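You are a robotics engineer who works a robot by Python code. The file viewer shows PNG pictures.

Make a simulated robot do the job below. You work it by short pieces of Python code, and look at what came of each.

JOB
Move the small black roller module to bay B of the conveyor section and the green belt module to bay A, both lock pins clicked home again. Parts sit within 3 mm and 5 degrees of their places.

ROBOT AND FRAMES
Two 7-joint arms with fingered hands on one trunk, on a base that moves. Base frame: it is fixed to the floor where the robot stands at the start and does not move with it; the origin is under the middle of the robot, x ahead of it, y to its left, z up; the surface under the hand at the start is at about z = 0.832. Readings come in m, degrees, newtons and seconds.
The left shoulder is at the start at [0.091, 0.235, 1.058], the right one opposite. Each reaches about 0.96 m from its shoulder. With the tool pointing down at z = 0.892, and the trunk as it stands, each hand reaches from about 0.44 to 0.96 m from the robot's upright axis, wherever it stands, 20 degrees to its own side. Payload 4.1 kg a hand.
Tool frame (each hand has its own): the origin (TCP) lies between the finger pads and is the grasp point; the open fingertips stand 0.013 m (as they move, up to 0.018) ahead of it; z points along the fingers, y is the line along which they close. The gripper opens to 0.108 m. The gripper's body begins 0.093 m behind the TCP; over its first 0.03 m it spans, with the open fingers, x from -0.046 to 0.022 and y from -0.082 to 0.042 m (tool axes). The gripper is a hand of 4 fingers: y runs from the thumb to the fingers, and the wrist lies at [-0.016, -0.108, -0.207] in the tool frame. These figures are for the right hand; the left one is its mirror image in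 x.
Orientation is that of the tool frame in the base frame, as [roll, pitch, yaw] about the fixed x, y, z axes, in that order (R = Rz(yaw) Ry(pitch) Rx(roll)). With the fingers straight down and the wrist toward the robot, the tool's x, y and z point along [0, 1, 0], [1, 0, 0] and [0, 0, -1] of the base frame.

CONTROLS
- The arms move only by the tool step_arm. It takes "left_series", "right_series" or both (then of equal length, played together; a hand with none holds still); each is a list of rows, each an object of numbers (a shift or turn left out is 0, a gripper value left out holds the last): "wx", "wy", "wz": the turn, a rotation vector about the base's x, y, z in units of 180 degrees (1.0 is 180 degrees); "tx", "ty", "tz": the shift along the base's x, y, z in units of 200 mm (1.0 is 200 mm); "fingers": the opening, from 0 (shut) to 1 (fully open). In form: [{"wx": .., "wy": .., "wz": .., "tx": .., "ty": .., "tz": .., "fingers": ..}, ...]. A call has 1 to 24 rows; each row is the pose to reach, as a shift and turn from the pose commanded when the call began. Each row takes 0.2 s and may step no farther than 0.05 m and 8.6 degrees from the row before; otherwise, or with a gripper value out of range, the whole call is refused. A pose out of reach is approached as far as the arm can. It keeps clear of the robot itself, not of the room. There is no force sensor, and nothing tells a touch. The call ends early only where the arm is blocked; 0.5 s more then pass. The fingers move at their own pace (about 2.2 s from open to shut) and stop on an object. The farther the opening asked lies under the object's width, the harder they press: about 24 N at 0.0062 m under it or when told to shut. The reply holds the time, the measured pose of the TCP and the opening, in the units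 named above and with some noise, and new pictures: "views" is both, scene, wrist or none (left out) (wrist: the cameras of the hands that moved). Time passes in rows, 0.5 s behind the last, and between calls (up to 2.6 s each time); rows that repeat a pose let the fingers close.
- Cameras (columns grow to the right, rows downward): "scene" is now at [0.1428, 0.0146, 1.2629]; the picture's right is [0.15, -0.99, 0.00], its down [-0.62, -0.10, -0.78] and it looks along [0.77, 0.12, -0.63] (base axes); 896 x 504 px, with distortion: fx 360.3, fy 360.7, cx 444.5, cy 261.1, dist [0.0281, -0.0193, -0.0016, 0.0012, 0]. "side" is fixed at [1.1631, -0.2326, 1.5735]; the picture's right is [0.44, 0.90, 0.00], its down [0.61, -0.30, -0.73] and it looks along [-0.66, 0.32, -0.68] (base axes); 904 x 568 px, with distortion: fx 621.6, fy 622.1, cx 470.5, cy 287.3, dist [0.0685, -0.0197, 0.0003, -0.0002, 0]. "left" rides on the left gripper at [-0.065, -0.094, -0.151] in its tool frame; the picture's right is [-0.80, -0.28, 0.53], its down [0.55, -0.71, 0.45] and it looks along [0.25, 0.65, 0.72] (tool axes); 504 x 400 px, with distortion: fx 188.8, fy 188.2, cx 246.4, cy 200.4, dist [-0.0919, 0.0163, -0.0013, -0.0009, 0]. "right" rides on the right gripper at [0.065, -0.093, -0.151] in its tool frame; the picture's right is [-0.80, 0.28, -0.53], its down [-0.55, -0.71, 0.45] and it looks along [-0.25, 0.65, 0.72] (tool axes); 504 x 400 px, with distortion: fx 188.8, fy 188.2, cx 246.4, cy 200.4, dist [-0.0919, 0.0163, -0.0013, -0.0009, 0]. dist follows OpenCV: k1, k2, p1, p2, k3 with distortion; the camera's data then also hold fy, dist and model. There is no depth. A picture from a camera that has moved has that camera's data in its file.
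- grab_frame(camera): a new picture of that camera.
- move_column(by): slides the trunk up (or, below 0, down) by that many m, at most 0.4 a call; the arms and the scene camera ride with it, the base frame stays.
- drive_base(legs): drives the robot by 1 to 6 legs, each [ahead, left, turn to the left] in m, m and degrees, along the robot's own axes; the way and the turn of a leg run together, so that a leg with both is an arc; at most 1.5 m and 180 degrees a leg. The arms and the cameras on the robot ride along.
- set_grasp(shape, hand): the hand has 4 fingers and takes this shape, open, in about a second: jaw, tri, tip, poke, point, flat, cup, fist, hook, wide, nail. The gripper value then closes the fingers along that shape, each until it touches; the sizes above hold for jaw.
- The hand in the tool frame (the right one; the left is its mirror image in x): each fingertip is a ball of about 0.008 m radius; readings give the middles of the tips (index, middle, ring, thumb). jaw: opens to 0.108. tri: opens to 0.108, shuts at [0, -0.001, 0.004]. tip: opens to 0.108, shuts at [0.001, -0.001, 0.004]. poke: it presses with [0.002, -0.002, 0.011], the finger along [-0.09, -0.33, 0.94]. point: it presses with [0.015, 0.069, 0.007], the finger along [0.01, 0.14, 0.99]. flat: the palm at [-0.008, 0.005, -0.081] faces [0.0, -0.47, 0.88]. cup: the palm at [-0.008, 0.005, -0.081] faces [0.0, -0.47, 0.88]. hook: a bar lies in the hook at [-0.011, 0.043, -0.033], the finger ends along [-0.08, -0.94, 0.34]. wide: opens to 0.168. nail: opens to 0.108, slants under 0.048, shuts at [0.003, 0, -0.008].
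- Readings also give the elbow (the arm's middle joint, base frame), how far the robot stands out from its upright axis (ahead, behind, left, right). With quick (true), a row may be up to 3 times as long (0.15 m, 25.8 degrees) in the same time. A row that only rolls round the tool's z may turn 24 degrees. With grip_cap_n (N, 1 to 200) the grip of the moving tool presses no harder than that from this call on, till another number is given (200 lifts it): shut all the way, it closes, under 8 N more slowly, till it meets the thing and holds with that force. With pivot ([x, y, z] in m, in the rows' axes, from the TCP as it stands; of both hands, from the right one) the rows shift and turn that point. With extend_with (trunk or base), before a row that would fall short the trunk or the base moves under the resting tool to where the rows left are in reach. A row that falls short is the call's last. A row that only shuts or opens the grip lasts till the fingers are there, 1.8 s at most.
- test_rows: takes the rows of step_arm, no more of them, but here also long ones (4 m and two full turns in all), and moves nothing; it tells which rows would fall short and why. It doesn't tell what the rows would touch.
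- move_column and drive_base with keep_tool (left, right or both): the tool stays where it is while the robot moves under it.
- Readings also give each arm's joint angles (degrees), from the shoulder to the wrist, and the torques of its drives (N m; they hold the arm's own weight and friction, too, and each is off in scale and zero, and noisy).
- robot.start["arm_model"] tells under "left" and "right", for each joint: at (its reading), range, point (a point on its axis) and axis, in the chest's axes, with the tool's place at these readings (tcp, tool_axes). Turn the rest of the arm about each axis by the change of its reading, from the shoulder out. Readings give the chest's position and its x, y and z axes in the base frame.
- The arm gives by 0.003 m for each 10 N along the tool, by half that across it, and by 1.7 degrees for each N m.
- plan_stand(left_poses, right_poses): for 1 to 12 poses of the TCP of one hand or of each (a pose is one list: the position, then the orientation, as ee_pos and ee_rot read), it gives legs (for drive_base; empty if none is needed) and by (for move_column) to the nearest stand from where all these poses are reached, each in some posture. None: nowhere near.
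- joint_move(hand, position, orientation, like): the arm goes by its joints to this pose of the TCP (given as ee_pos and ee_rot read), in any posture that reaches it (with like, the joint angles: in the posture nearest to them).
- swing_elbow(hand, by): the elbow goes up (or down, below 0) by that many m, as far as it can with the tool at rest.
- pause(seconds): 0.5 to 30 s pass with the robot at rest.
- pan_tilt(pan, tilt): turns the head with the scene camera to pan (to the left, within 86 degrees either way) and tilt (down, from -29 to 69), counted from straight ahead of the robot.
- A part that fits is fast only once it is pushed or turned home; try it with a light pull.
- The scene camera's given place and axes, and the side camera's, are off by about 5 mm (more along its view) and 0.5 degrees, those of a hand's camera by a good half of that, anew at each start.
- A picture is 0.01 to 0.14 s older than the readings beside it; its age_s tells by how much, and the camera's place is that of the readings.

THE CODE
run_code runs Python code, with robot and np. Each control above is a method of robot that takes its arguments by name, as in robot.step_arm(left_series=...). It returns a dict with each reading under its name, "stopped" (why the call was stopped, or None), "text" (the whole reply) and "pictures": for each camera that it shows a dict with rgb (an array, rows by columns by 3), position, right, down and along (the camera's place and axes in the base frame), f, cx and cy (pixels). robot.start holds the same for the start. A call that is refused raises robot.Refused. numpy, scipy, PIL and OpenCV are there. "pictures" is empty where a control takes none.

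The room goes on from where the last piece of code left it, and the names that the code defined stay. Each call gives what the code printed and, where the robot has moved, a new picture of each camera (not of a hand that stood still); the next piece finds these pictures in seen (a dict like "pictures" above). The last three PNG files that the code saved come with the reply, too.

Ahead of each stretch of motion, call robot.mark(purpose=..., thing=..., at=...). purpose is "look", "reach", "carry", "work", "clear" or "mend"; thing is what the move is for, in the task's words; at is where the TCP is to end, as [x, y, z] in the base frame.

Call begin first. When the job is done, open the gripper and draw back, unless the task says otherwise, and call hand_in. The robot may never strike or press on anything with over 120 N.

Request:
begin()

```text
The code runs in /workdir/runs/start0.
clock: 0.0
left_ee_pos: [0.569, 0.3627, 1.1582]
left_ee_rot: [-179.9, 0.1, 89.9]
left_width: 0.1077
left_shape: jaw
left_fingertips: [[-0.009, 0.0608, 0.0033], [0.0096, 0.0627, 0.004], [0.029, 0.0622, -0.0002], [0.0065, -0.0609, 0.0022]]
left_joint angles: [72.6, 77.0, -19.8, 114.5, 84.9, -107.5, 49.6]
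left_joint torques: [17.05, 8.52, 8.48, -1.9, -1.23, 0.52, 0.09]
left_elbow: [0.2913, 0.5569, 1.1208]
right_ee_pos: [0.6076, -0.1043, 1.1518]
right_ee_rot: [-179.9, 0.0, 90.0]
right_width: 0.1075
right_shape: jaw
right_fingertips: [[0.0093, 0.0611, 0.004], [-0.0102, 0.061, 0.0039], [-0.0277, 0.062, -0.0001], [-0.0068, -0.0615, 0.0017]]
right_joint angles: [101.3, 53.1, -48.8, 88.6, -103.4, 103.0, -126.3]
right_joint torques: [23.66, 4.28, 7.22, -1.29, 0.3, -0.67, -0.18]
right_elbow: [0.4047, -0.4019, 1.2079]
trunk travel left (down, up): [-0.55, 0.39]
robot x, y, heading: [0.001, 0.0026, 0.1]
stands out: [0.69, 0.289, 0.638, 0.483]
chest position: [0.0051, 0.0006, 1.0432]
chest axes: [[1.0, 0.0, -0.0041], [0.0, 1.0, -0.0009], [0.0041, 0.0009, 1.0]]
head pan, tilt: [8.7, 38.6]
at 0 s; pictures: scene, right, left, side
```

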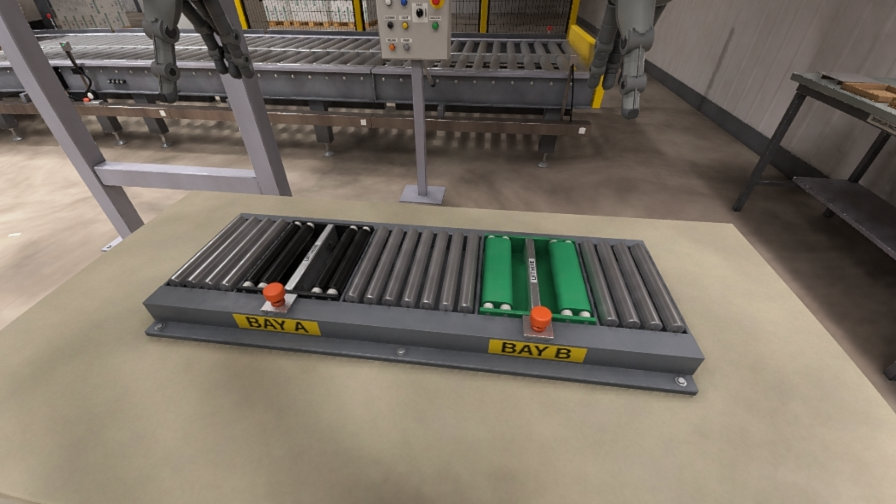

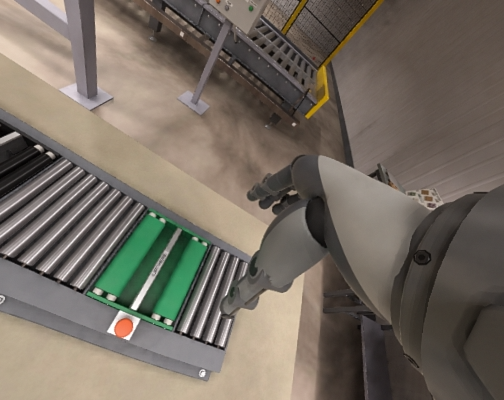

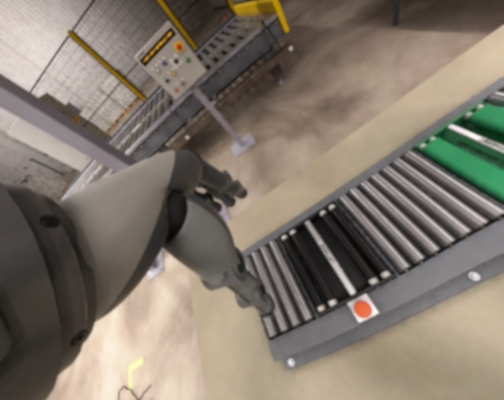

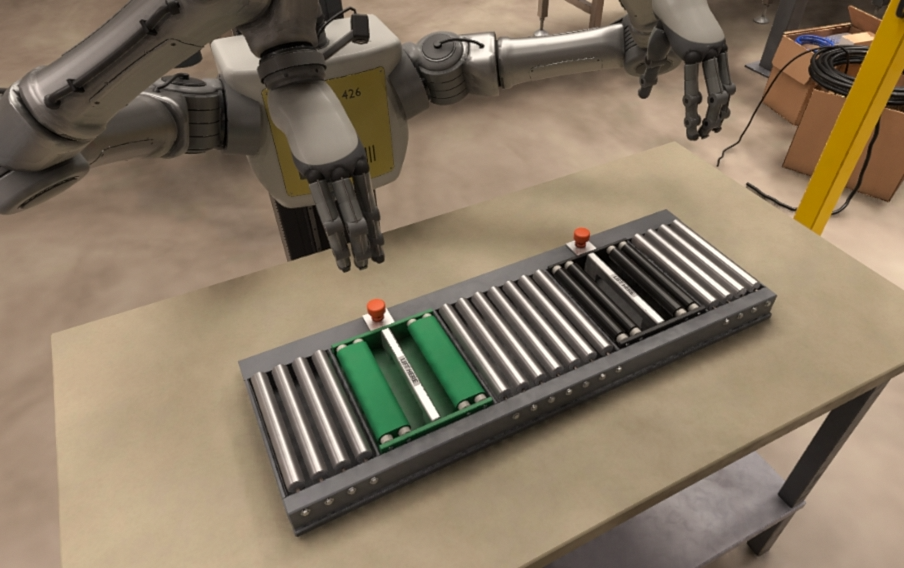

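```python
from PIL import Image
import cv2, json
S=robot.start
print(S.keys())
for k,v in S['pictures'].items():
    print(k,{a:(b if a!='rgb' else b.shape) for a,b in v.items()})
print(S['arm_model'])
def crop(p,box,s,name):
    im=Image.fromarray(p['rgb']).crop(box); im=im.resize((im.width*s,im.height*s),Image.BICUBIC); im.save(name)
P=S['pictures']
crop(P['scene'],(440,215,640,375),6,'a.png')
crop(P['scene'],(200,200,400,350),6,'b.png')
crop(P['side'],(310,280,520,470),6,'c.png')
```

```text
dict_keys(['stopped', 'text', 'clock', 'left_ee_pos', 'left_ee_rot', 'left_width', 'left_shape', 'left_fingertips', 'left_joint angles', 'left_joint torques', 'left_elbow', 'right_ee_pos', 'right_ee_rot', 'right_width', 'right_shape', 'right_fingertips', 'right_joint angles', 'right_joint torques', 'right_elbow', 'trunk travel left (down, up)', 'robot x, y, heading', 'stands out', 'chest position', 'chest axes', 'head pan, tilt', 'pictures', 'arm_model'])
scene {'position': array([0.1428, 0.0146, 1.2629]), 'right': array([ 1.521e-01, -9.884e-01,  3.000e-04]), 'down': array([-0.6202, -0.0957, -0.7786]), 'along': array([ 0.7696,  0.1183, -0.6275]), 'f': 360.3, 'cx': 444.5, 'cy': 261.1, 'fy': 360.7, 'dist': array([ 0.0281, -0.0193, -0.0016,  0.0012,  0.    ]), 'model': 'radial', 'age_s': 0.021, 'rgb': (504, 896, 3)}
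right {'position': array([ 0.5143, -0.0401,  1.3018]), 'right': array([ 0.2836, -0.7971,  0.5331]), 'down': array([-0.7056, -0.5499, -0.4469]), 'along': array([ 0.6494, -0.2494, -0.7183]), 'f': 188.8, 'cx': 246.4, 'cy': 200.4, 'fy': 188.2, 'dist': array([-0.0919,  0.0163, -0.0013, -0.0009,  0.    ]), 'model': 'radial', 'age_s': 0.042, 'rgb': (400, 504, 3)}
left {'position': array([0.4761, 0.2984, 1.309 ]), 'right': array([-0.2839, -0.7981, -0.5315]), 'down': array([-0.706 ,  0.5491, -0.4473]), 'along': array([ 0.6488,  0.2482, -0.7193]), 'f': 188.8, 'cx': 246.4, 'cy': 200.4, 'fy': 188.2, 'dist': array([-0.0919,  0.0163, -0.0013, -0.0009,  0.    ]), 'model': 'radial', 'age_s': 0.028, 'rgb': (400, 504, 3)}
side {'position': array([ 1.1631, -0.2326,  1.5735]), 'right': array([0.4398, 0.8981, 0.    ]), 'down': array([ 0.6137, -0.3005, -0.7301]), 'along': array([-0.6557,  0.3211, -0.6833]), 'f': 621.6, 'cx': 470.5, 'cy': 287.3, 'fy': 622.1, 'dist': array([ 0.0685, -0.0197,  0.0003, -0.0002,  0.    ]), 'model': 'radial', 'age_s': 0.036, 'rgb': (568, 904, 3)}
{'left': {'at': [72.58, 76.97, -19.76, 114.46, 84.89, -107.47, 49.57], 'range': [[-66.0, 170.0], [-23.0, 147.0], [-147.0, 147.0], [2.0, 144.0], [-164.0, 164.0], [-115.0, 115.0], [-172.0, 172.0]], 'point': [[0.0657, 0.1647, 0.0007], [0.0864, 0.2338, 0.0154], [0.1415, 0.3337, 0.0285], [0.2877, 0.5542, 0.082], [0.3414, 0.4971, 0.1596], [0.4501, 0.3762, 0.3275], [0.4836, 0.3762, 0.2838]], 'axis': [[0.0012, -0.9551, -0.2964], [0.2957, -0.2828, 0.9125], [-0.4798, -0.8699, -0.1141], [0.6774, -0.2846, -0.6783], [-0.3089, 0.7268, -0.6135], [-0.6046, -0.648, -0.4632], [-0.6076, -0.0008, 0.7942]], 'slides': [False, False, False, False, False, False, False], 'tcp': [0.5599, 0.3602, 0.1213], 'tool_axes': [[0.0, 1.0, 0.001], [1.0, 0.0,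 0.0073], [0.0073, 0.001, -1.0]]}, 'right': {'at': [101.32, 53.15, -48.81, 88.56, -103.38, 102.98, -126.32], 'range': [[-66.0, 170.0], [-23.0, 147.0], [-147.0, 147.0], [2.0, 144.0], [-164.0, 164.0], [-115.0, 115.0], [-172.0, 172.0]], 'point': [[0.0657, -0.1666, 0.0004], [0.087, -0.2325, 0.0253], [0.178, -0.2916, 0.063], [0.3999, -0.4043, 0.1674], [0.4586, -0.3382, 0.2333], [0.4891, -0.1234, 0.3204], [0.5224, -0.1234, 0.2767]], 'axis': [[-0.0012, -0.9556, 0.2947], [0.2002, -0.2889, -0.9362], [0.7924, -0.5143, 0.3282], [-0.5301, -0.3143, 0.7875], [0.3217, 0.7847, 0.5298], [-0.6405, 0.5925, -0.4886], [0.6072, 0.0012, -0.7946]], 'slides': [False, False, False, False, False, False, False], 'tcp': [0.5987, -0.107, 0.1142], 'tool_axes': [[-0.0005, 1.0, 0.0011], [1.0, 0.0005, 0.0067], [0.0067, 0.0011, -1.0]]}}
at 0 s; pictures: a.png, b.png, c.png
```

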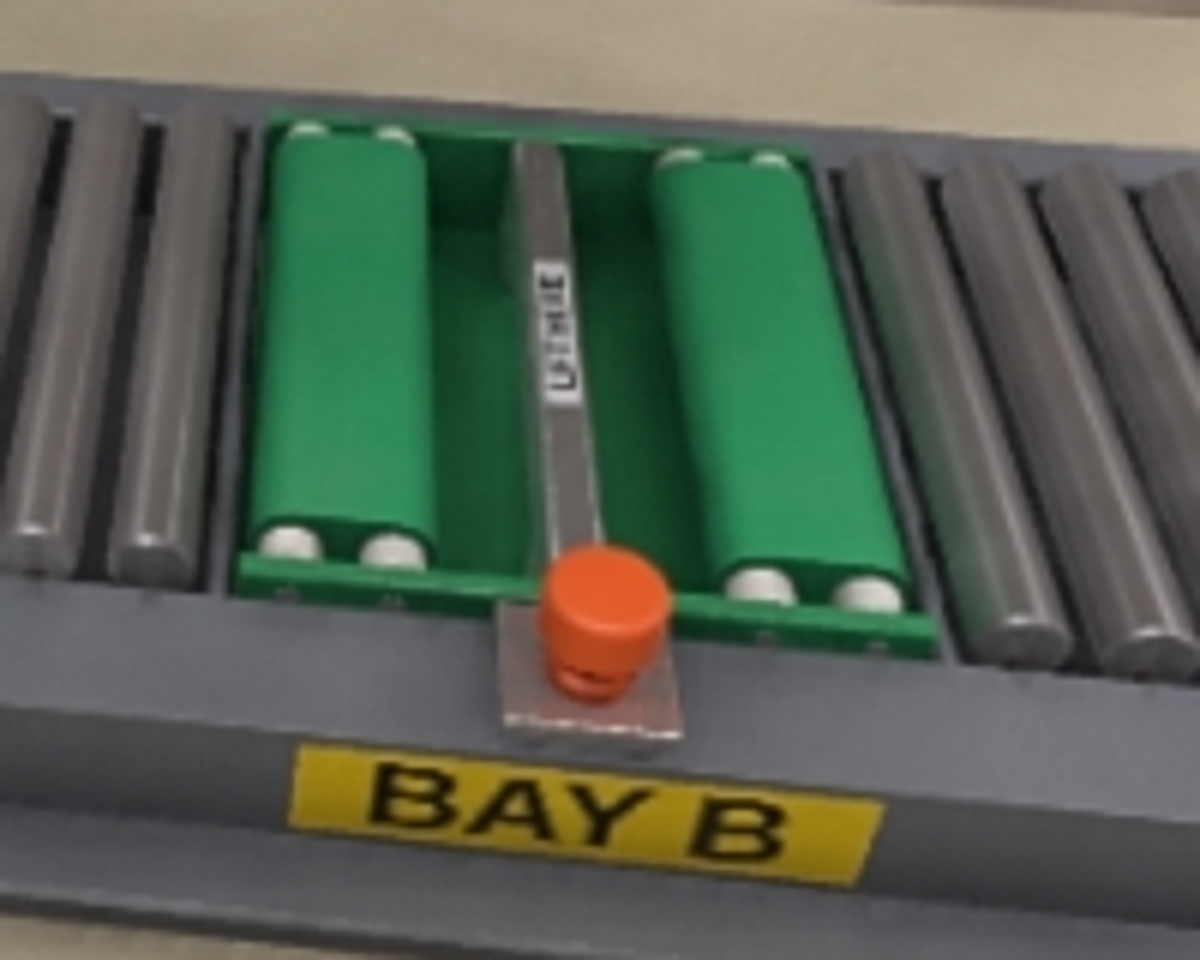

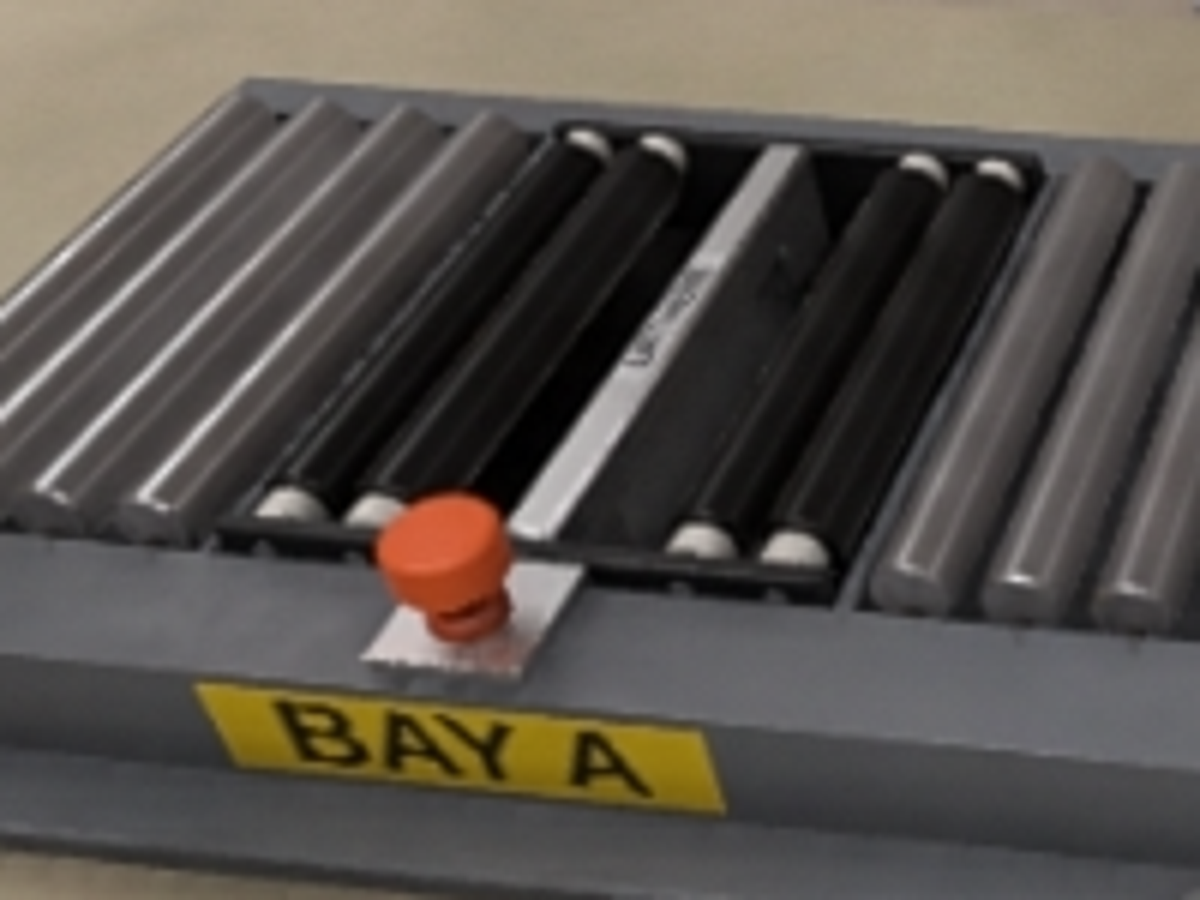

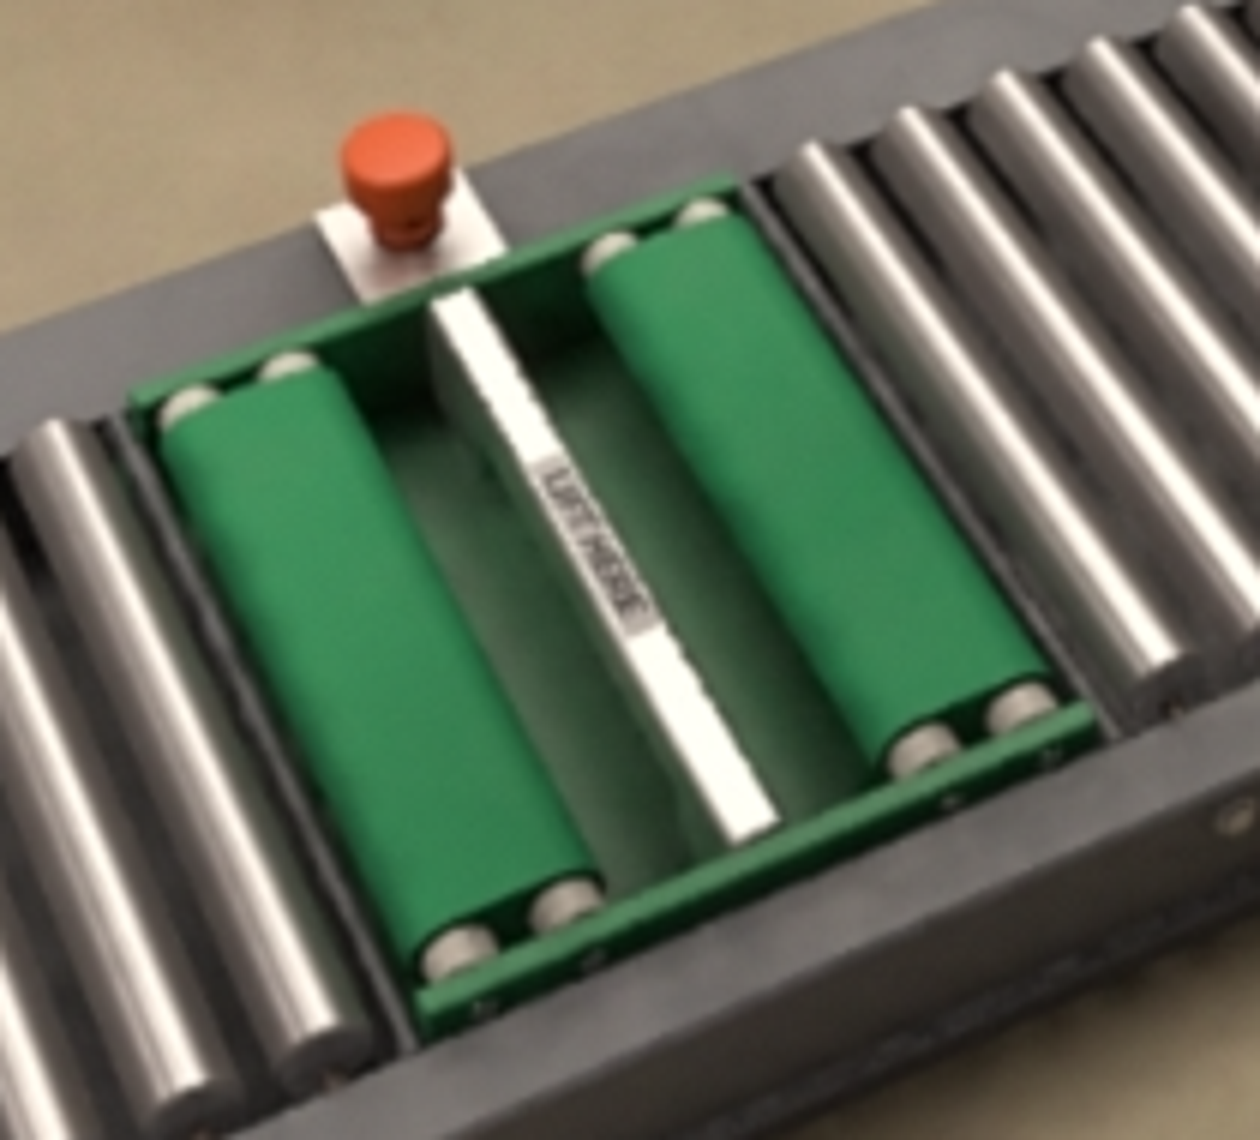

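```python
def grab(cam,n=6):
    ims=[];ps=[]
    for i in range(n):
        r=robot.grab_frame(camera=cam); p=r['pictures'][cam]; ims.append(p['rgb'].astype(float)); ps.append(p)
    q=dict(ps[-1]); q['rgb']=np.clip(np.mean(ims,0)+.5,0,255).astype(np.uint8)
    for k in ['position','right','down','along']:
        q[k]=np.mean([p[k] for p in ps],0)
    return q
P0={c:grab(c) for c in ['scene','side','left','right']}
def crop(p,box,s,name,gamma=1.0):
    a=p['rgb']
    if gamma!=1: a=(255*(a/255.)**gamma).astype(np.uint8)
    im=Image.fromarray(a).crop(box); im=im.resize((im.width*s,im.height*s),Image.BICUBIC); im.save(name)
crop(P0['side'],(540,205,730,365),6,'a.png',0.7)
crop(P0['right'],(70,195,250,385),6,'b.png',0.8)
crop(P0['left'],(250,185,430,375),6,'c.png',0.8)
for c in P0: print(c,P0[c]['position'],P0[c]['along'])
```

```text
scene [0.1428 0.0146 1.2629] [ 0.7696  0.1183 -0.6275]
side [ 1.1631 -0.2326  1.5735] [-0.6557  0.3211 -0.6833]
left [0.4761 0.2984 1.309 ] [ 0.6488  0.2482 -0.7193]
right [ 0.5143 -0.0401  1.3018] [ 0.6494 -0.2494 -0.7183]
at 0 s; pictures: a.png, b.png, c.png
```

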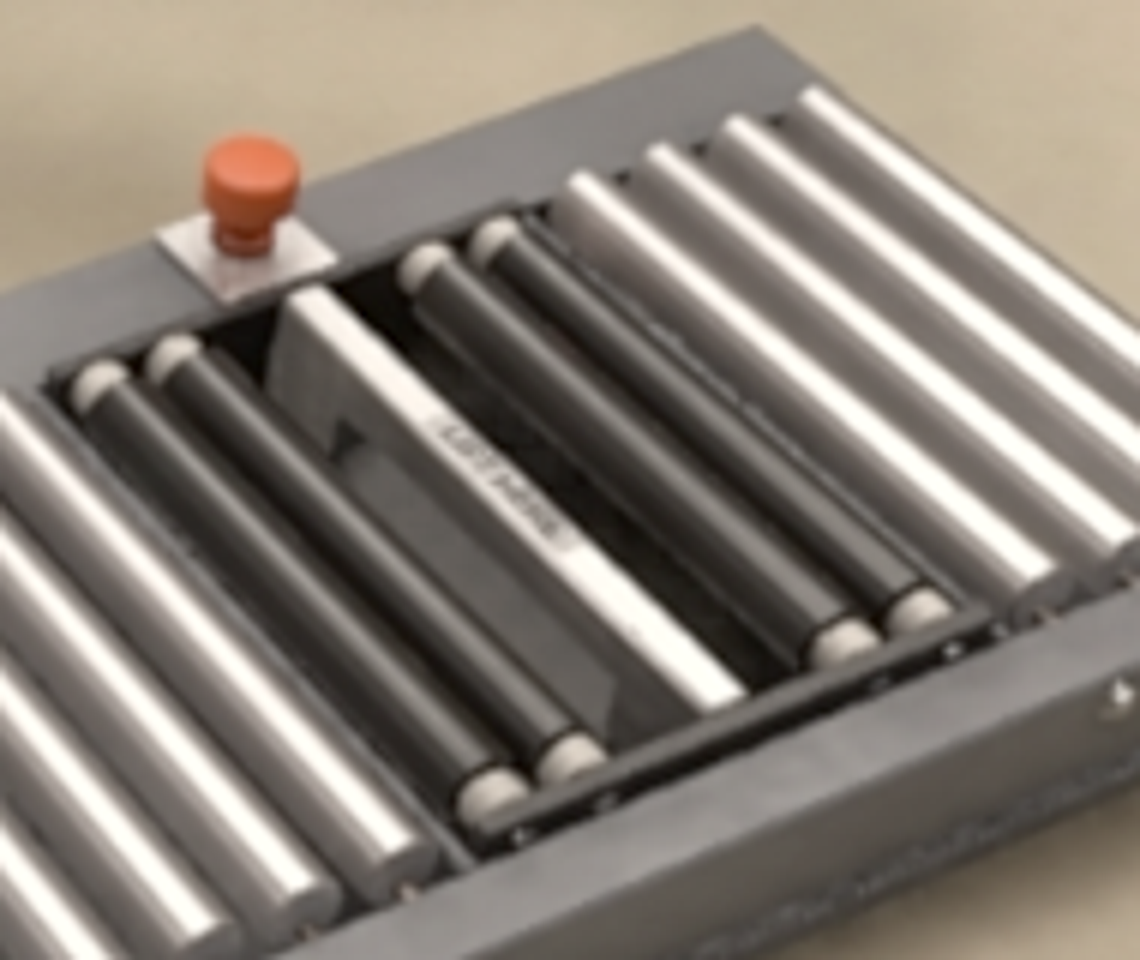

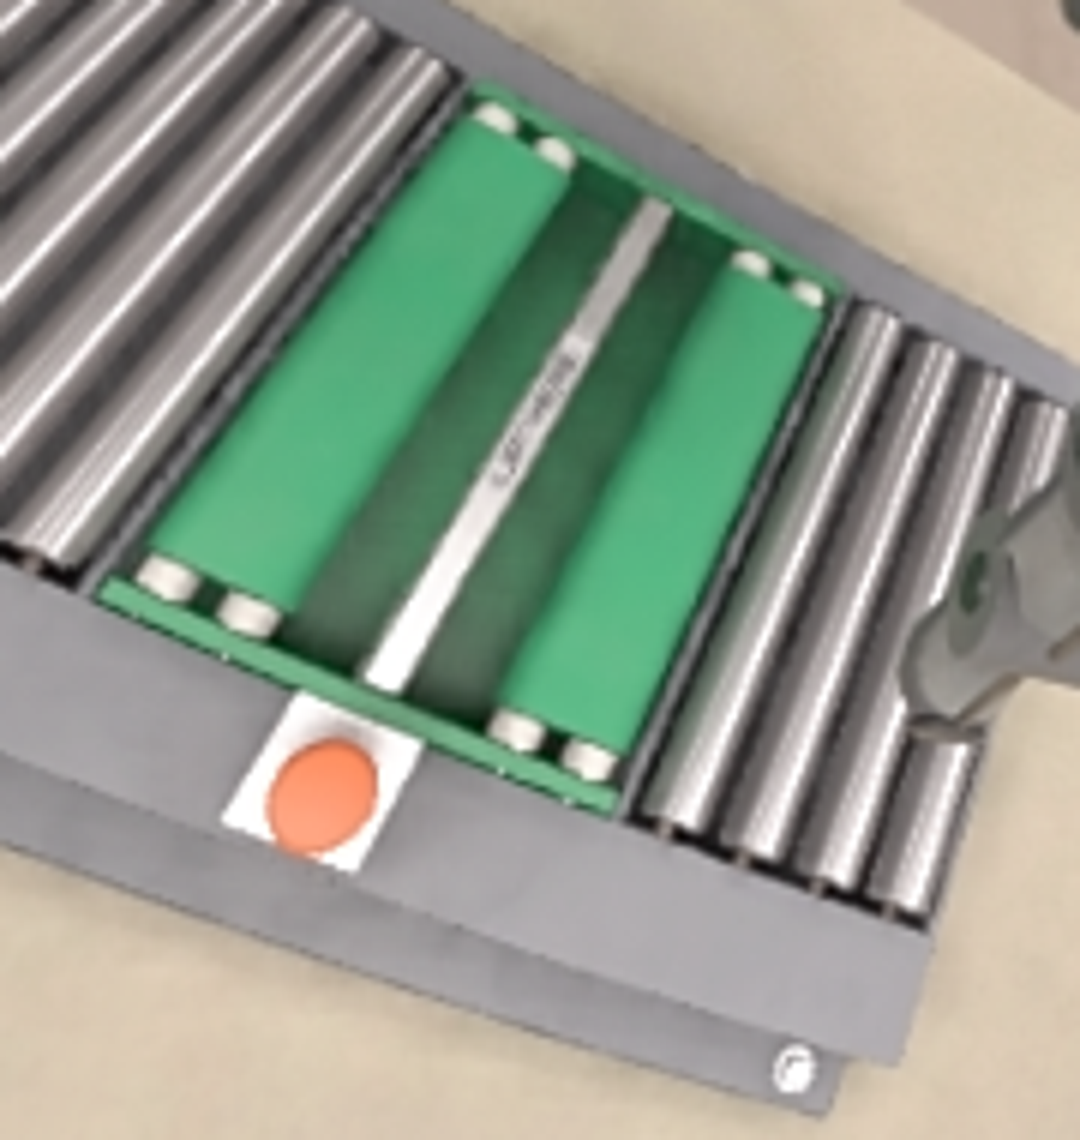

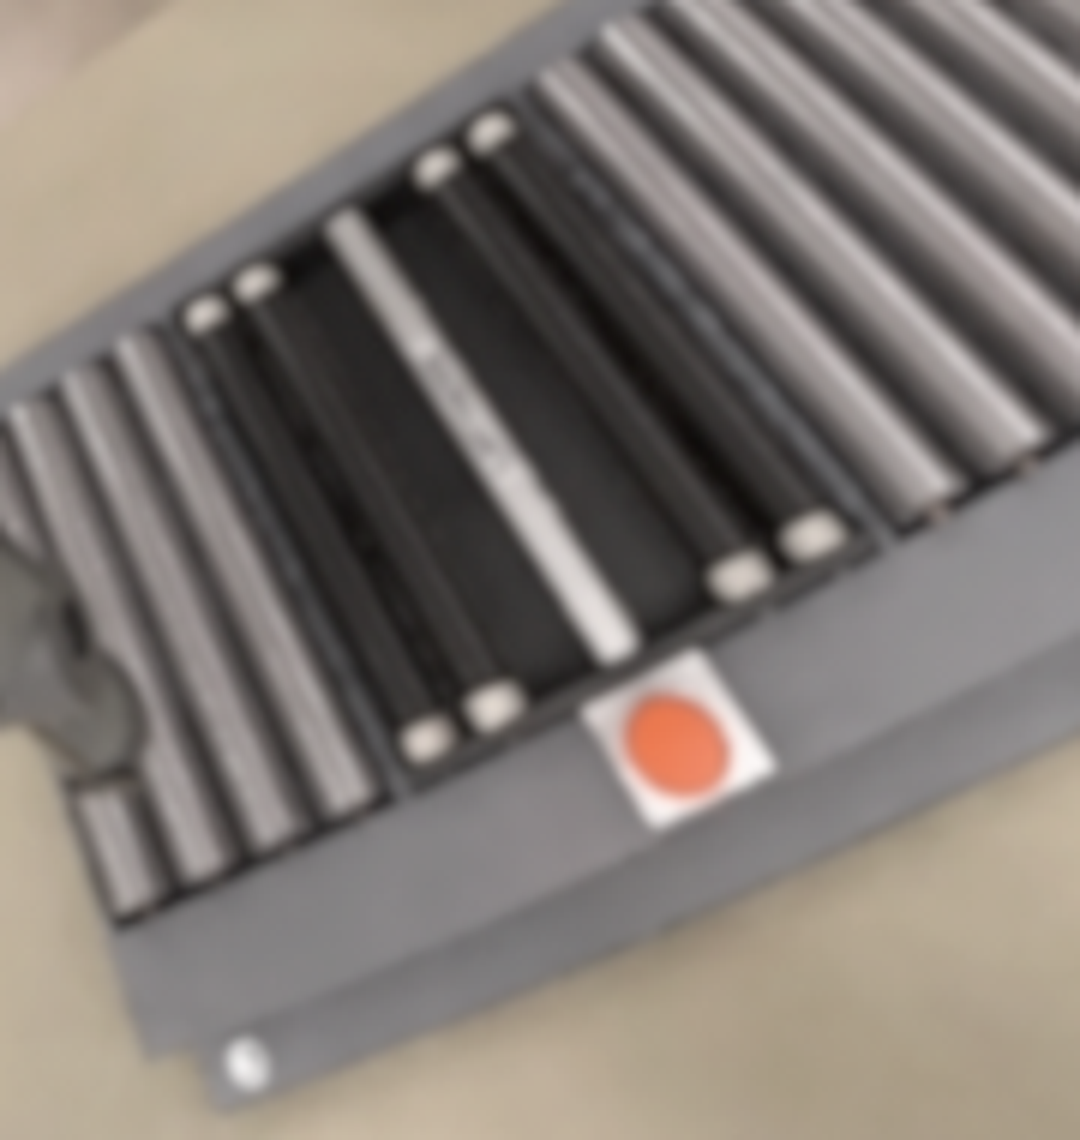

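```python
from scipy.optimize import least_squares
from scipy.spatial.transform import Rotation as Rot
def camR(p): return np.array([p['right'],p['down'],p['along']])
def orth(M):
    u,s,vt=np.linalg.svd(M); return u@vt
def proj(p,X,d=None):
    X=np.atleast_2d(np.array(X,float)); R=orth(camR(p)); c=np.array(p['position'])
    if d is not None:
        R=Rot.from_rotvec(d[3:6]).as_matrix()@R; c=c+R.T@d[:3]
    Y=(X-c)@R.T; x=Y[:,0]/Y[:,2]; y=Y[:,1]/Y[:,2]
    k1,k2,p1,p2,k3=p['dist']; r2=x*x+y*y; f=1+k1*r2+k2*r2*r2+k3*r2**3
    xd=x*f+2*p1*x*y+p2*(r2+2*x*x); yd=y*f+p1*(r2+2*y*y)+2*p2*x*y
    return np.c_[p['f']*xd+p['cx'],p['fy']*yd+p['cy']]
def ray(p,uv,d=None):
    K=np.array([[p['f'],0,p['cx']],[0,p['fy'],p['cy']],[0,0,1]])
    xy=cv2.undistortPointsIter(np.array([[uv]],float),K,np.array(p['dist']),None,None,(3,100,1e-9))[0,0]
    R=orth(camR(p)); c=np.array(p['position'])
    if d is not None:
        R=Rot.from_rotvec(d[3:6]).as_matrix()@R; c=c+R.T@d[:3]
    v=R.T@np.r_[xy,1]; return c,v/np.linalg.norm(v)
def onz(p,uv,z,d=None):
    c,v=ray(p,uv,d); return c+v*(z-c[2])/v[2]
def tri(rs):
    A=np.zeros((3,3));b=np.zeros(3)
    for c,v in rs:
        M=np.eye(3)-np.outer(v,v);A+=M;b+=M@c
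    return np.linalg.solve(A,b)
obs={}
def add(cam,o,s,**k):
    for n,(u,v) in k.items(): obs.setdefault(n,{})[cam]=(o[0]+u/s-.5,o[1]+v/s-.5)
add('scene',(440,215),6,pinB=(607,586),tBnl=(503,722),tBnr=(682,738),gnl=(240,553),gnr=(936,620),gfl=(272,110),gfr=(808,148),bBf=(538,143),lB=(557,333))
add('side',(310,280),6,pinB=(397,148),tBnr=(315,214),tBnl=(462,170),gnr=(130,392),gnl=(735,175),gfr=(422,1005),gfl=(1095,715),bBn=(452,293),bBf=(755,832),lB=(595,545))
add('right',(70,195),6,pinB=(321,799),tBnl=(222,820),tBnr=(355,872),gnl=(98,597),gnr=(612,815),gfl=(480,80),gfr=(842,283),bBn=(381,686),bBf=(657,203),lB=(540,416),boltR=(795,1068))
add('scene',(200,200),6,pinA=(441,532),tAnl=(362,659),tAnr=(522,675),tAfr=(585,566),bAn=(532,530),bAf=(787,146),lA=(668,315))
add('side',(540,205),6,pinA=(252,163),tAnr=(156,236),tAfr=(225,302),tAfl=(338,258),bAn=(307,290),bAf=(725,702),lA=(503,485))
add('left',(250,185),6,pinA=(677,746),tAnl=(655,830),tAnr=(778,768),tAfl=(582,712),tAfr=(698,648),bAn=(620,655),bAf=(340,215),lA=(465,410),boltL=(247,1063))
add('scene',(0,0),1,boltR=(681.5,381.5),boltL=(157.5,326.5),boltM=(401.5,351.5))
add('left',(0,0),1,boltM=(475.5,276))
add('right',(0,0),1,boltM=(2,299.5))
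cams=['scene','side','left','right']; names=list(obs)
X0=np.array([tri([ray(P0[c],uv) for c,uv in obs[n].items()]) for n in names])
sig={'scene':[.003,.003,.005]+[np.radians(.4)]*3,'side':[.003,.003,.005]+[np.radians(.4)]*3,'left':[.002,.002,.003]+[np.radians(.25)]*3,'right':[.002,.002,.003]+[np.radians(.25)]*3}
def res(x):
    D=x[:24].reshape(4,6);X=x[24:].reshape(-1,3);r=[]
    for i,c in enumerate(cams): r+=list(D[i]/sig[c])
    for j,n in enumerate(names):
        for c,uv in obs[n].items(): r+=list((proj(P0[c],X[j],D[cams.index(c)])[0]-uv)/.5)
    return np.array(r)
s=least_squares(res,np.r_[np.zeros(24),X0.ravel()],loss='soft_l1')
D=dict(zip(cams,s.x[:24].reshape(4,6)));XX=dict(zip(names,s.x[24:].reshape(-1,3)))
np.set_printoptions(precision=4,suppress=True,linewidth=150)
for c in cams: print(c,D[c][:3]*1000,np.degrees(D[c][3:]))
for j,n in enumerate(names): print(n,X0[j],XX[n],[np.round(proj(P0[c],XX[n],D[c])[0]-uv,1) for c,uv in obs[n].items()])
```

```text
scene [-0.0064  3.4314  0.6496] [-0.1265 -0.1901 -0.3475]
side [ 1.5466 -0.4353 -0.3997] [ 0.1775 -0.0114 -0.3656]
left [ 1.3178 -0.2021  1.1345] [0.1593 0.1967 0.0729]
right [ 0.5957 -1.1742 -3.7341] [ 0.2414  0.1078 -0.1178]
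pinB [ 0.4937 -0.0642  0.9055] [ 0.4916 -0.0636  0.9024] [array([0. , 0.2]), array([ 0.1, -0.2]), array([ 0.1, -0.1])]
tBnl [ 0.4782 -0.0449  0.8744] [ 0.4761 -0.0443  0.8712] [array([-0.1, -0.1]), array([-0.5,  0.1]), array([-0.2, -0.1])]
tBnr [ 0.4786 -0.0845  0.8759] [ 0.4763 -0.0841  0.8727] [array([ 0.1, -0.2]), array([0.1, 0.3]), array([-0.2,  0.2])]
gnl [0.515  0.0175 0.8797] [0.5142 0.0187 0.8767] [array([-0.2,  0.5]), array([-0.2, -0.6]), array([ 0.4, -1.5])]
gnr [ 0.5186 -0.1452  0.8796] [ 0.5167 -0.1452  0.8763] [array([0.3, 0.5]), array([ 0.3, -0.4]), array([ 0.2, -1.1])]
gfl [0.7101 0.0228 0.8783] [0.7106 0.0227 0.8752] [array([-0.2, -0.1]), array([-0.,  0.]), array([0.1, 0.1])]
gfr [ 0.7144 -0.1394  0.8785] [ 0.7131 -0.1409  0.8751] [array([ 0.1, -0.1]), array([0.3, 0. ]), array([0.2, 1. ])]
bBf [ 0.7047 -0.0587  0.878 ] [ 0.7045 -0.0595  0.8747] [array([-0.1,  0. ]), array([ 0.2, -0. ]), array([0.4, 0.3])]
lB [ 0.6144 -0.0617  0.8786] [ 0.6133 -0.0616  0.8752] [array([-0.1, -0.3]), array([-0.3,  0.2]), array([-0.6,  0. ])]
bBn [ 0.5247 -0.0646  0.8826] [ 0.5219 -0.0631  0.8767] [array([-0.1,  0. ]), array([-0.1, -0.1])]
boltR [ 0.4683 -0.2569  0.8291] [ 0.464  -0.2571  0.8281] [array([0.3, 0.1]), array([-0.2,  0. ])]
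pinA [0.482  0.3163 0.9062] [0.4841 0.3168 0.9026] [array([-0.2, -0. ]), array([0. , 0.1]), array([ 0.2, -0.1])]
tAnl [0.4662 0.3374 0.875 ] [0.467  0.337  0.8733] [array([ 0., -0.]), array([-0.,  0.])]
tAnr [0.467  0.2965 0.8755] [0.4688 0.297  0.8719] [array([-0., -0.]), array([-0.3,  0. ]), array([-0.2,  0. ])]
tAfr [0.5035 0.2972 0.8774] [0.5054 0.2978 0.8737] [array([ 0.2, -0.1]), array([0.2, 0. ]), array([0.1, 0.4])]
bAn [0.5119 0.3179 0.8795] [0.5138 0.3188 0.8758] [array([-1.5, -0.2]), array([-0.4,  0.4]), array([ 0.1, -0.2])]
bAf [0.6948 0.3221 0.8796] [0.6975 0.322  0.876 ] [array([-0. , -0.1]), array([0.2, 0. ]), array([0.6, 0.1])]
lA [0.603  0.3206 0.8795] [0.6056 0.3209 0.8758] [array([-0. ,  0.2]), array([ 0.1, -0.1]), array([ 0.1, -0.2])]
tAfl [0.5023 0.3368 0.879 ] [0.5036 0.3382 0.8738] [array([0.3, 0. ]), array([0.3, 0. ])]
boltL [0.4455 0.5086 0.832 ] [0.4457 0.5076 0.8327] [array([-0.4,  0.8]), array([ 0.4, -0. ])]
boltM [0.4586 0.1237 0.8273] [0.4579 0.1237 0.8272] [array([1.9, 0. ]), array([-0.5, -0.3]), array([-0.5,  0.2])]
at 0 s; pictures: none, as the robot has not moved
```

```python
from PIL import ImageDraw
th=np.radians(1.13); U=np.array([np.cos(th),np.sin(th),0]); V=np.array([-np.sin(th),np.cos(th),0]); Z=np.array([0,0,1.])
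def circ(c,r,n=40,a=np.array([1.,0,0]),b=np.array([0,1.,0])):
    t=np.linspace(0,2*np.pi,n+1); return np.array(c)+r*(np.outer(np.cos(t),a)+np.outer(np.sin(t),b))
def view(p,X,half,s,lines=(),d=None,gamma=1.0,col=(0,255,255)):
    u,v=proj(p,X,d)[0] if len(X)==3 else X
    hw,hh=(half,half) if np.isscalar(half) else half
    box=(int(u-hw),int(v-hh),int(u-hw)+2*hw,int(v-hh)+2*hh)
    a=p['rgb']
    if gamma!=1: a=(255*(a/255.)**gamma).astype(np.uint8)
    im=Image.fromarray(a).crop(box).resize((2*hw*s,2*hh*s),Image.BICUBIC); dr=ImageDraw.Draw(im)
    for L in lines:
        q=(proj(p,L,d)-box[:2]+.5)*s
        if len(q)==1: dr.ellipse([q[0,0]-3,q[0,1]-3,q[0,0]+3,q[0,1]+3],outline=col)
        else: dr.line([tuple(x) for x in q],fill=col,width=1)
    dr.text((3,3),f"{box[:2]} x{s}",fill=(255,255,0))
    return im
def tile(ims,name,cols=None):
    cols=cols or len(ims); w=max(i.width for i in ims);h=max(i.height for i in ims); rows=-(-len(ims)//cols)
    o=Image.new('RGB',(w*cols,h*rows))
    for k,i in enumerate(ims): o.paste(i,((k%cols)*w,(k//cols)*h))
    o.save(name)
ims=[];ims2=[]
for n in ['pinA','pinB']:
    for c in ['scene','side']:
        X=XX[n]
        ims.append(view(P0[c],X-[0,0,.015],22,14,[],D[c],0.8))
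        ims2.append(view(P0[c],X-[0,0,.015],22,14,[circ(X,.013),circ(X-[0,0,.013],.013),circ(X-[0,0,.029],.008)],D[c],0.8))
tile(ims,'a.png',2);tile(ims2,'b.png',2)
```

```text
at 0 s; pictures: a.png, b.png
```

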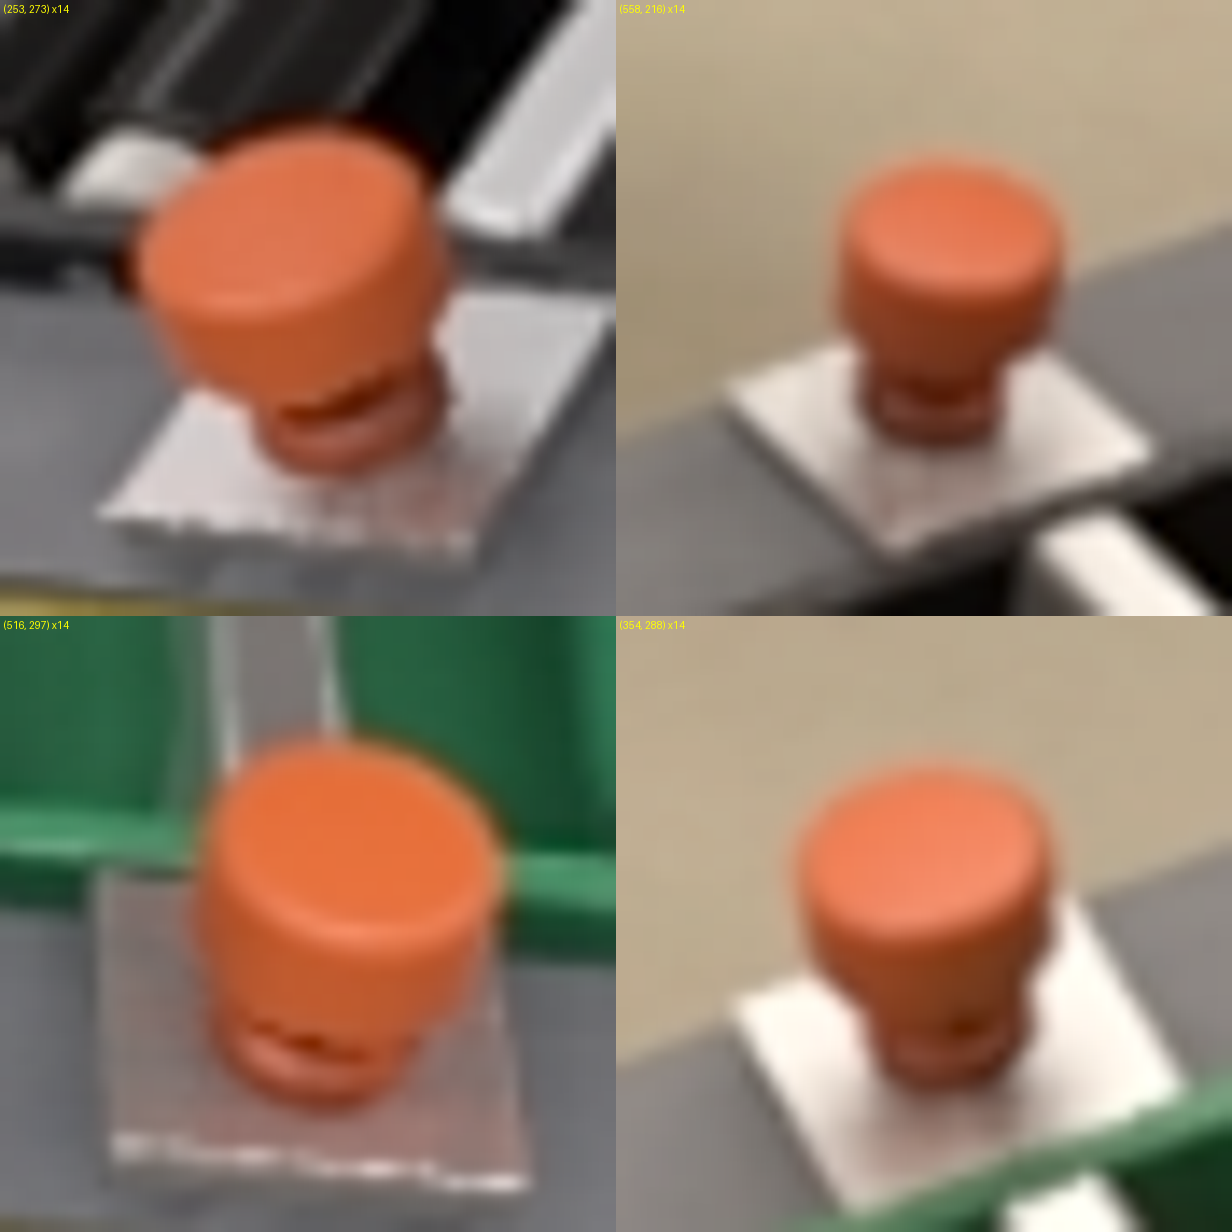

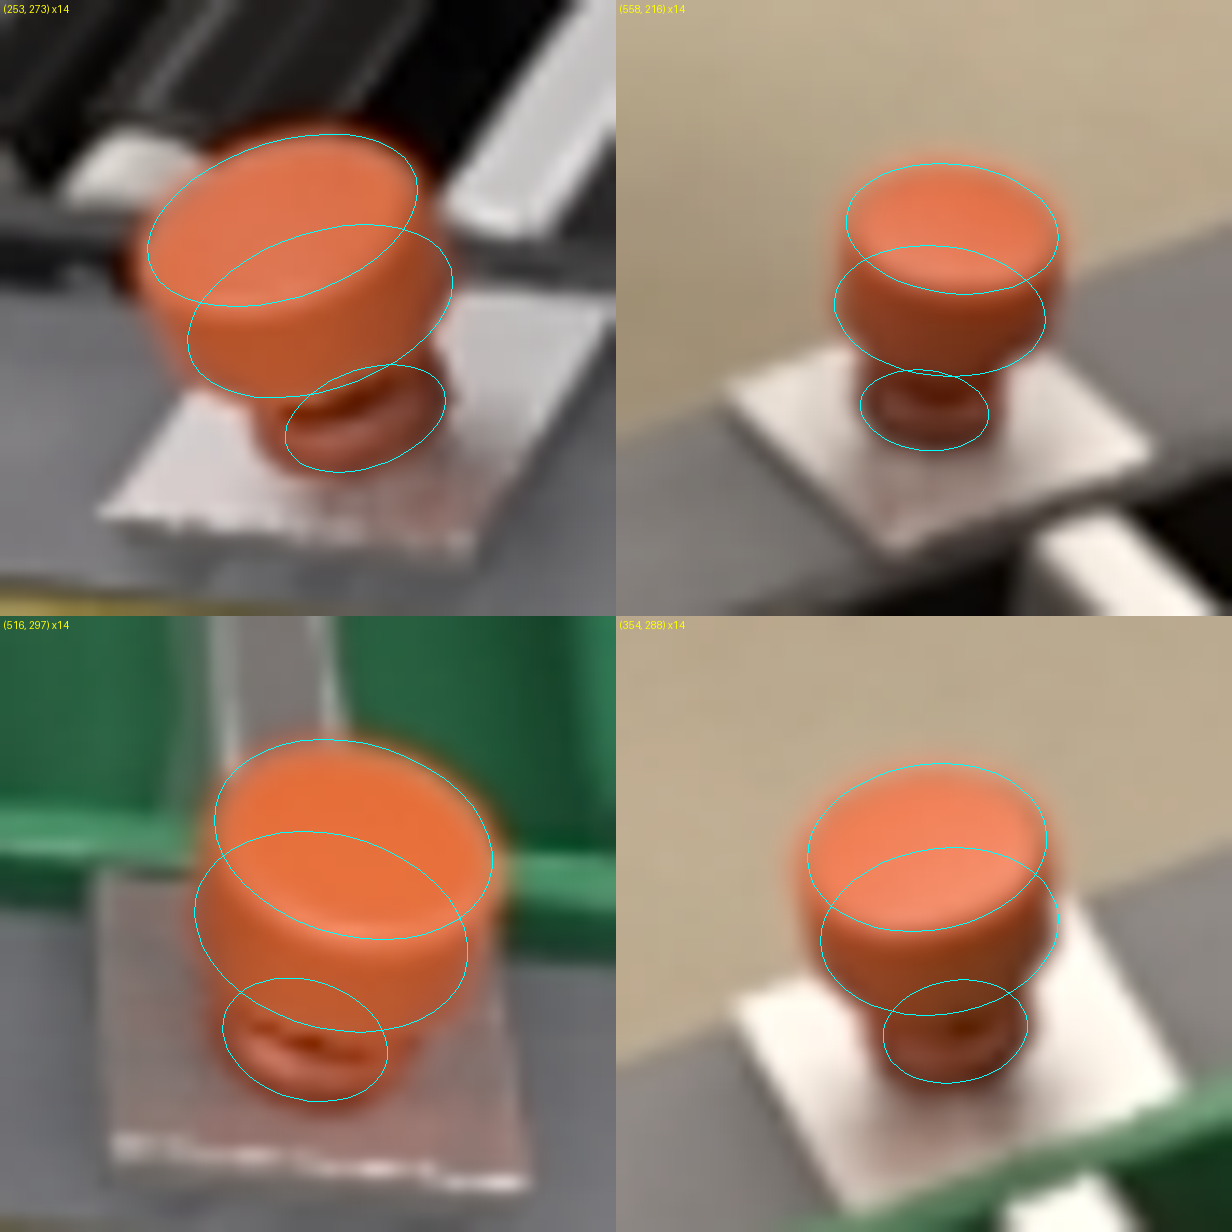

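```python
CB=XX['lB'].copy();CA=XX['lA'].copy();CB[2]=0;CA[2]=0
def L(C,u,v,z): return C+u*U+v*V+z*Z
def loc(C,X): d=X-C; return np.array([d@U,d@V,d[2]])
def rect(C,u0,u1,v0,v1,z): return np.array([L(C,u0,v0,z),L(C,u1,v0,z),L(C,u1,v1,z),L(C,u0,v1,z),L(C,u0,v0,z)])
for n in XX: print(n,loc(CB if XX[n][1]<.1 else CA,XX[n]))
def T(**k):
    return tri([ray(P0[c],uv,D[c]) for c,uv in k.items()])
def px(o,s,u,v): return (o[0]+u/s-.5,o[1]+v/s-.5)
# belt edges and caps
for nm,uv in [('beltL in near',(435,530)),('beltR in near',(708,570)),('beltL out',(250,515)),('beltR out',(908,575))]:
    print(nm,loc(CB,onz(P0['scene'],px((440,215),6,*uv),0.872,D['scene'])))
for nm,a,b in [('cap1',(290,543),(168,578)),('cap2',(394,552),(248,614)),('cap3',(760,587),(517,730)),('cap4',(866,596),(590,760))]:
    print(nm,loc(CB,T(scene=px((440,215),6,*a),right=px((70,195),6,*b))))
# bar underside in side view of A: on plane v=-0.006
def onplane(p,uv,P,n,d=None):
    c,v=ray(p,uv,d); return c+v*((P-c)@n)/(v@n)
for uv in [(338,420),(333,455),(615,680),(290,300),(268,385)]:
    print('barA',loc(CA,onplane(P0['side'],px((540,205),6,*uv),L(CA,0,-.006,0),V,D['side'])))
# frame corners
print('rail near right top',T(scene=(704,358.5),side=(239,362),right=px((70,195),6,903,1063)))
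print('rail near left top',T(scene=(143.5,303),side=px((540,205),6,760,25),left=px((250,185),6,150,1058)))
print('table far right', T(scene=(732.5,224),right=(304,278)))
print('flange', T(scene=(697,391),right=px((70,195),6,828,1113)))
tile([view(P0['scene'],(670,360),(60,45),8,[],gamma=.8),view(P0['side'],(290,500),(60,45),8,[],gamma=.7),view(P0['scene'],(190,310),(60,45),8,[],gamma=.8),view(P0['side'],(740,295),(60,45),8,[],gamma=.7)],'a.png',2)
```

```text
pinB [-0.1218  0.0003  0.9024]
tBnl [-0.1369  0.0199  0.8712]
tBnr [-0.1374 -0.0198  0.8727]
gnl [-0.0976  0.0822  0.8767]
gnr [-0.0983 -0.0817  0.8763]
gfl [0.0989 0.0823 0.8752]
gfr [ 0.0982 -0.0813  0.8751]
bBf [0.0912 0.0002 0.8747]
lB [0.     0.     0.8752]
bBn [-0.0914  0.0002  0.8767]
boltR [-0.1531 -0.1925  0.8281]
pinA [-0.1216 -0.0017  0.9026]
tAnl [-0.1382  0.0188  0.8733]
tAnr [-0.1372 -0.0212  0.8719]
tAfr [-0.1006 -0.0211  0.8737]
bAn [-0.0918 -0.0003  0.8758]
bAf [ 0.0919 -0.0007  0.876 ]
lA [0.     0.     0.8758]
tAfl [-0.1016  0.0193  0.8738]
boltL [-0.1561  0.1898  0.8327]
boltM [-0.1516 -0.1942  0.8272]
beltL in near [-0.0779  0.0341  0.872 ]
beltR in near [-0.0834 -0.0317  0.872 ]
beltL out [-0.0784  0.0801  0.872 ]
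beltR out [-0.079  -0.0795  0.872 ]
cap1 [-0.0882  0.0694  0.8732]
cap2 [-0.0882  0.0443  0.8733]
cap3 [-0.088  -0.0435  0.8725]
cap4 [-0.088  -0.0685  0.8727]
barA [-0.0623 -0.006   0.8521]
barA [-0.0617 -0.006   0.8389]
barA [ 0.0598 -0.006   0.857 ]
barA [-0.0909 -0.006   0.8758]
barA [-0.0944 -0.006   0.8404]
rail near right top [ 0.4776 -0.2756  0.8643]
rail near left top [0.4602 0.5263 0.8658]
table far right [ 0.7348 -0.4041  0.9216]
flange [ 0.4544 -0.2757  0.824 ]
at 0 s; pictures: a.png
```

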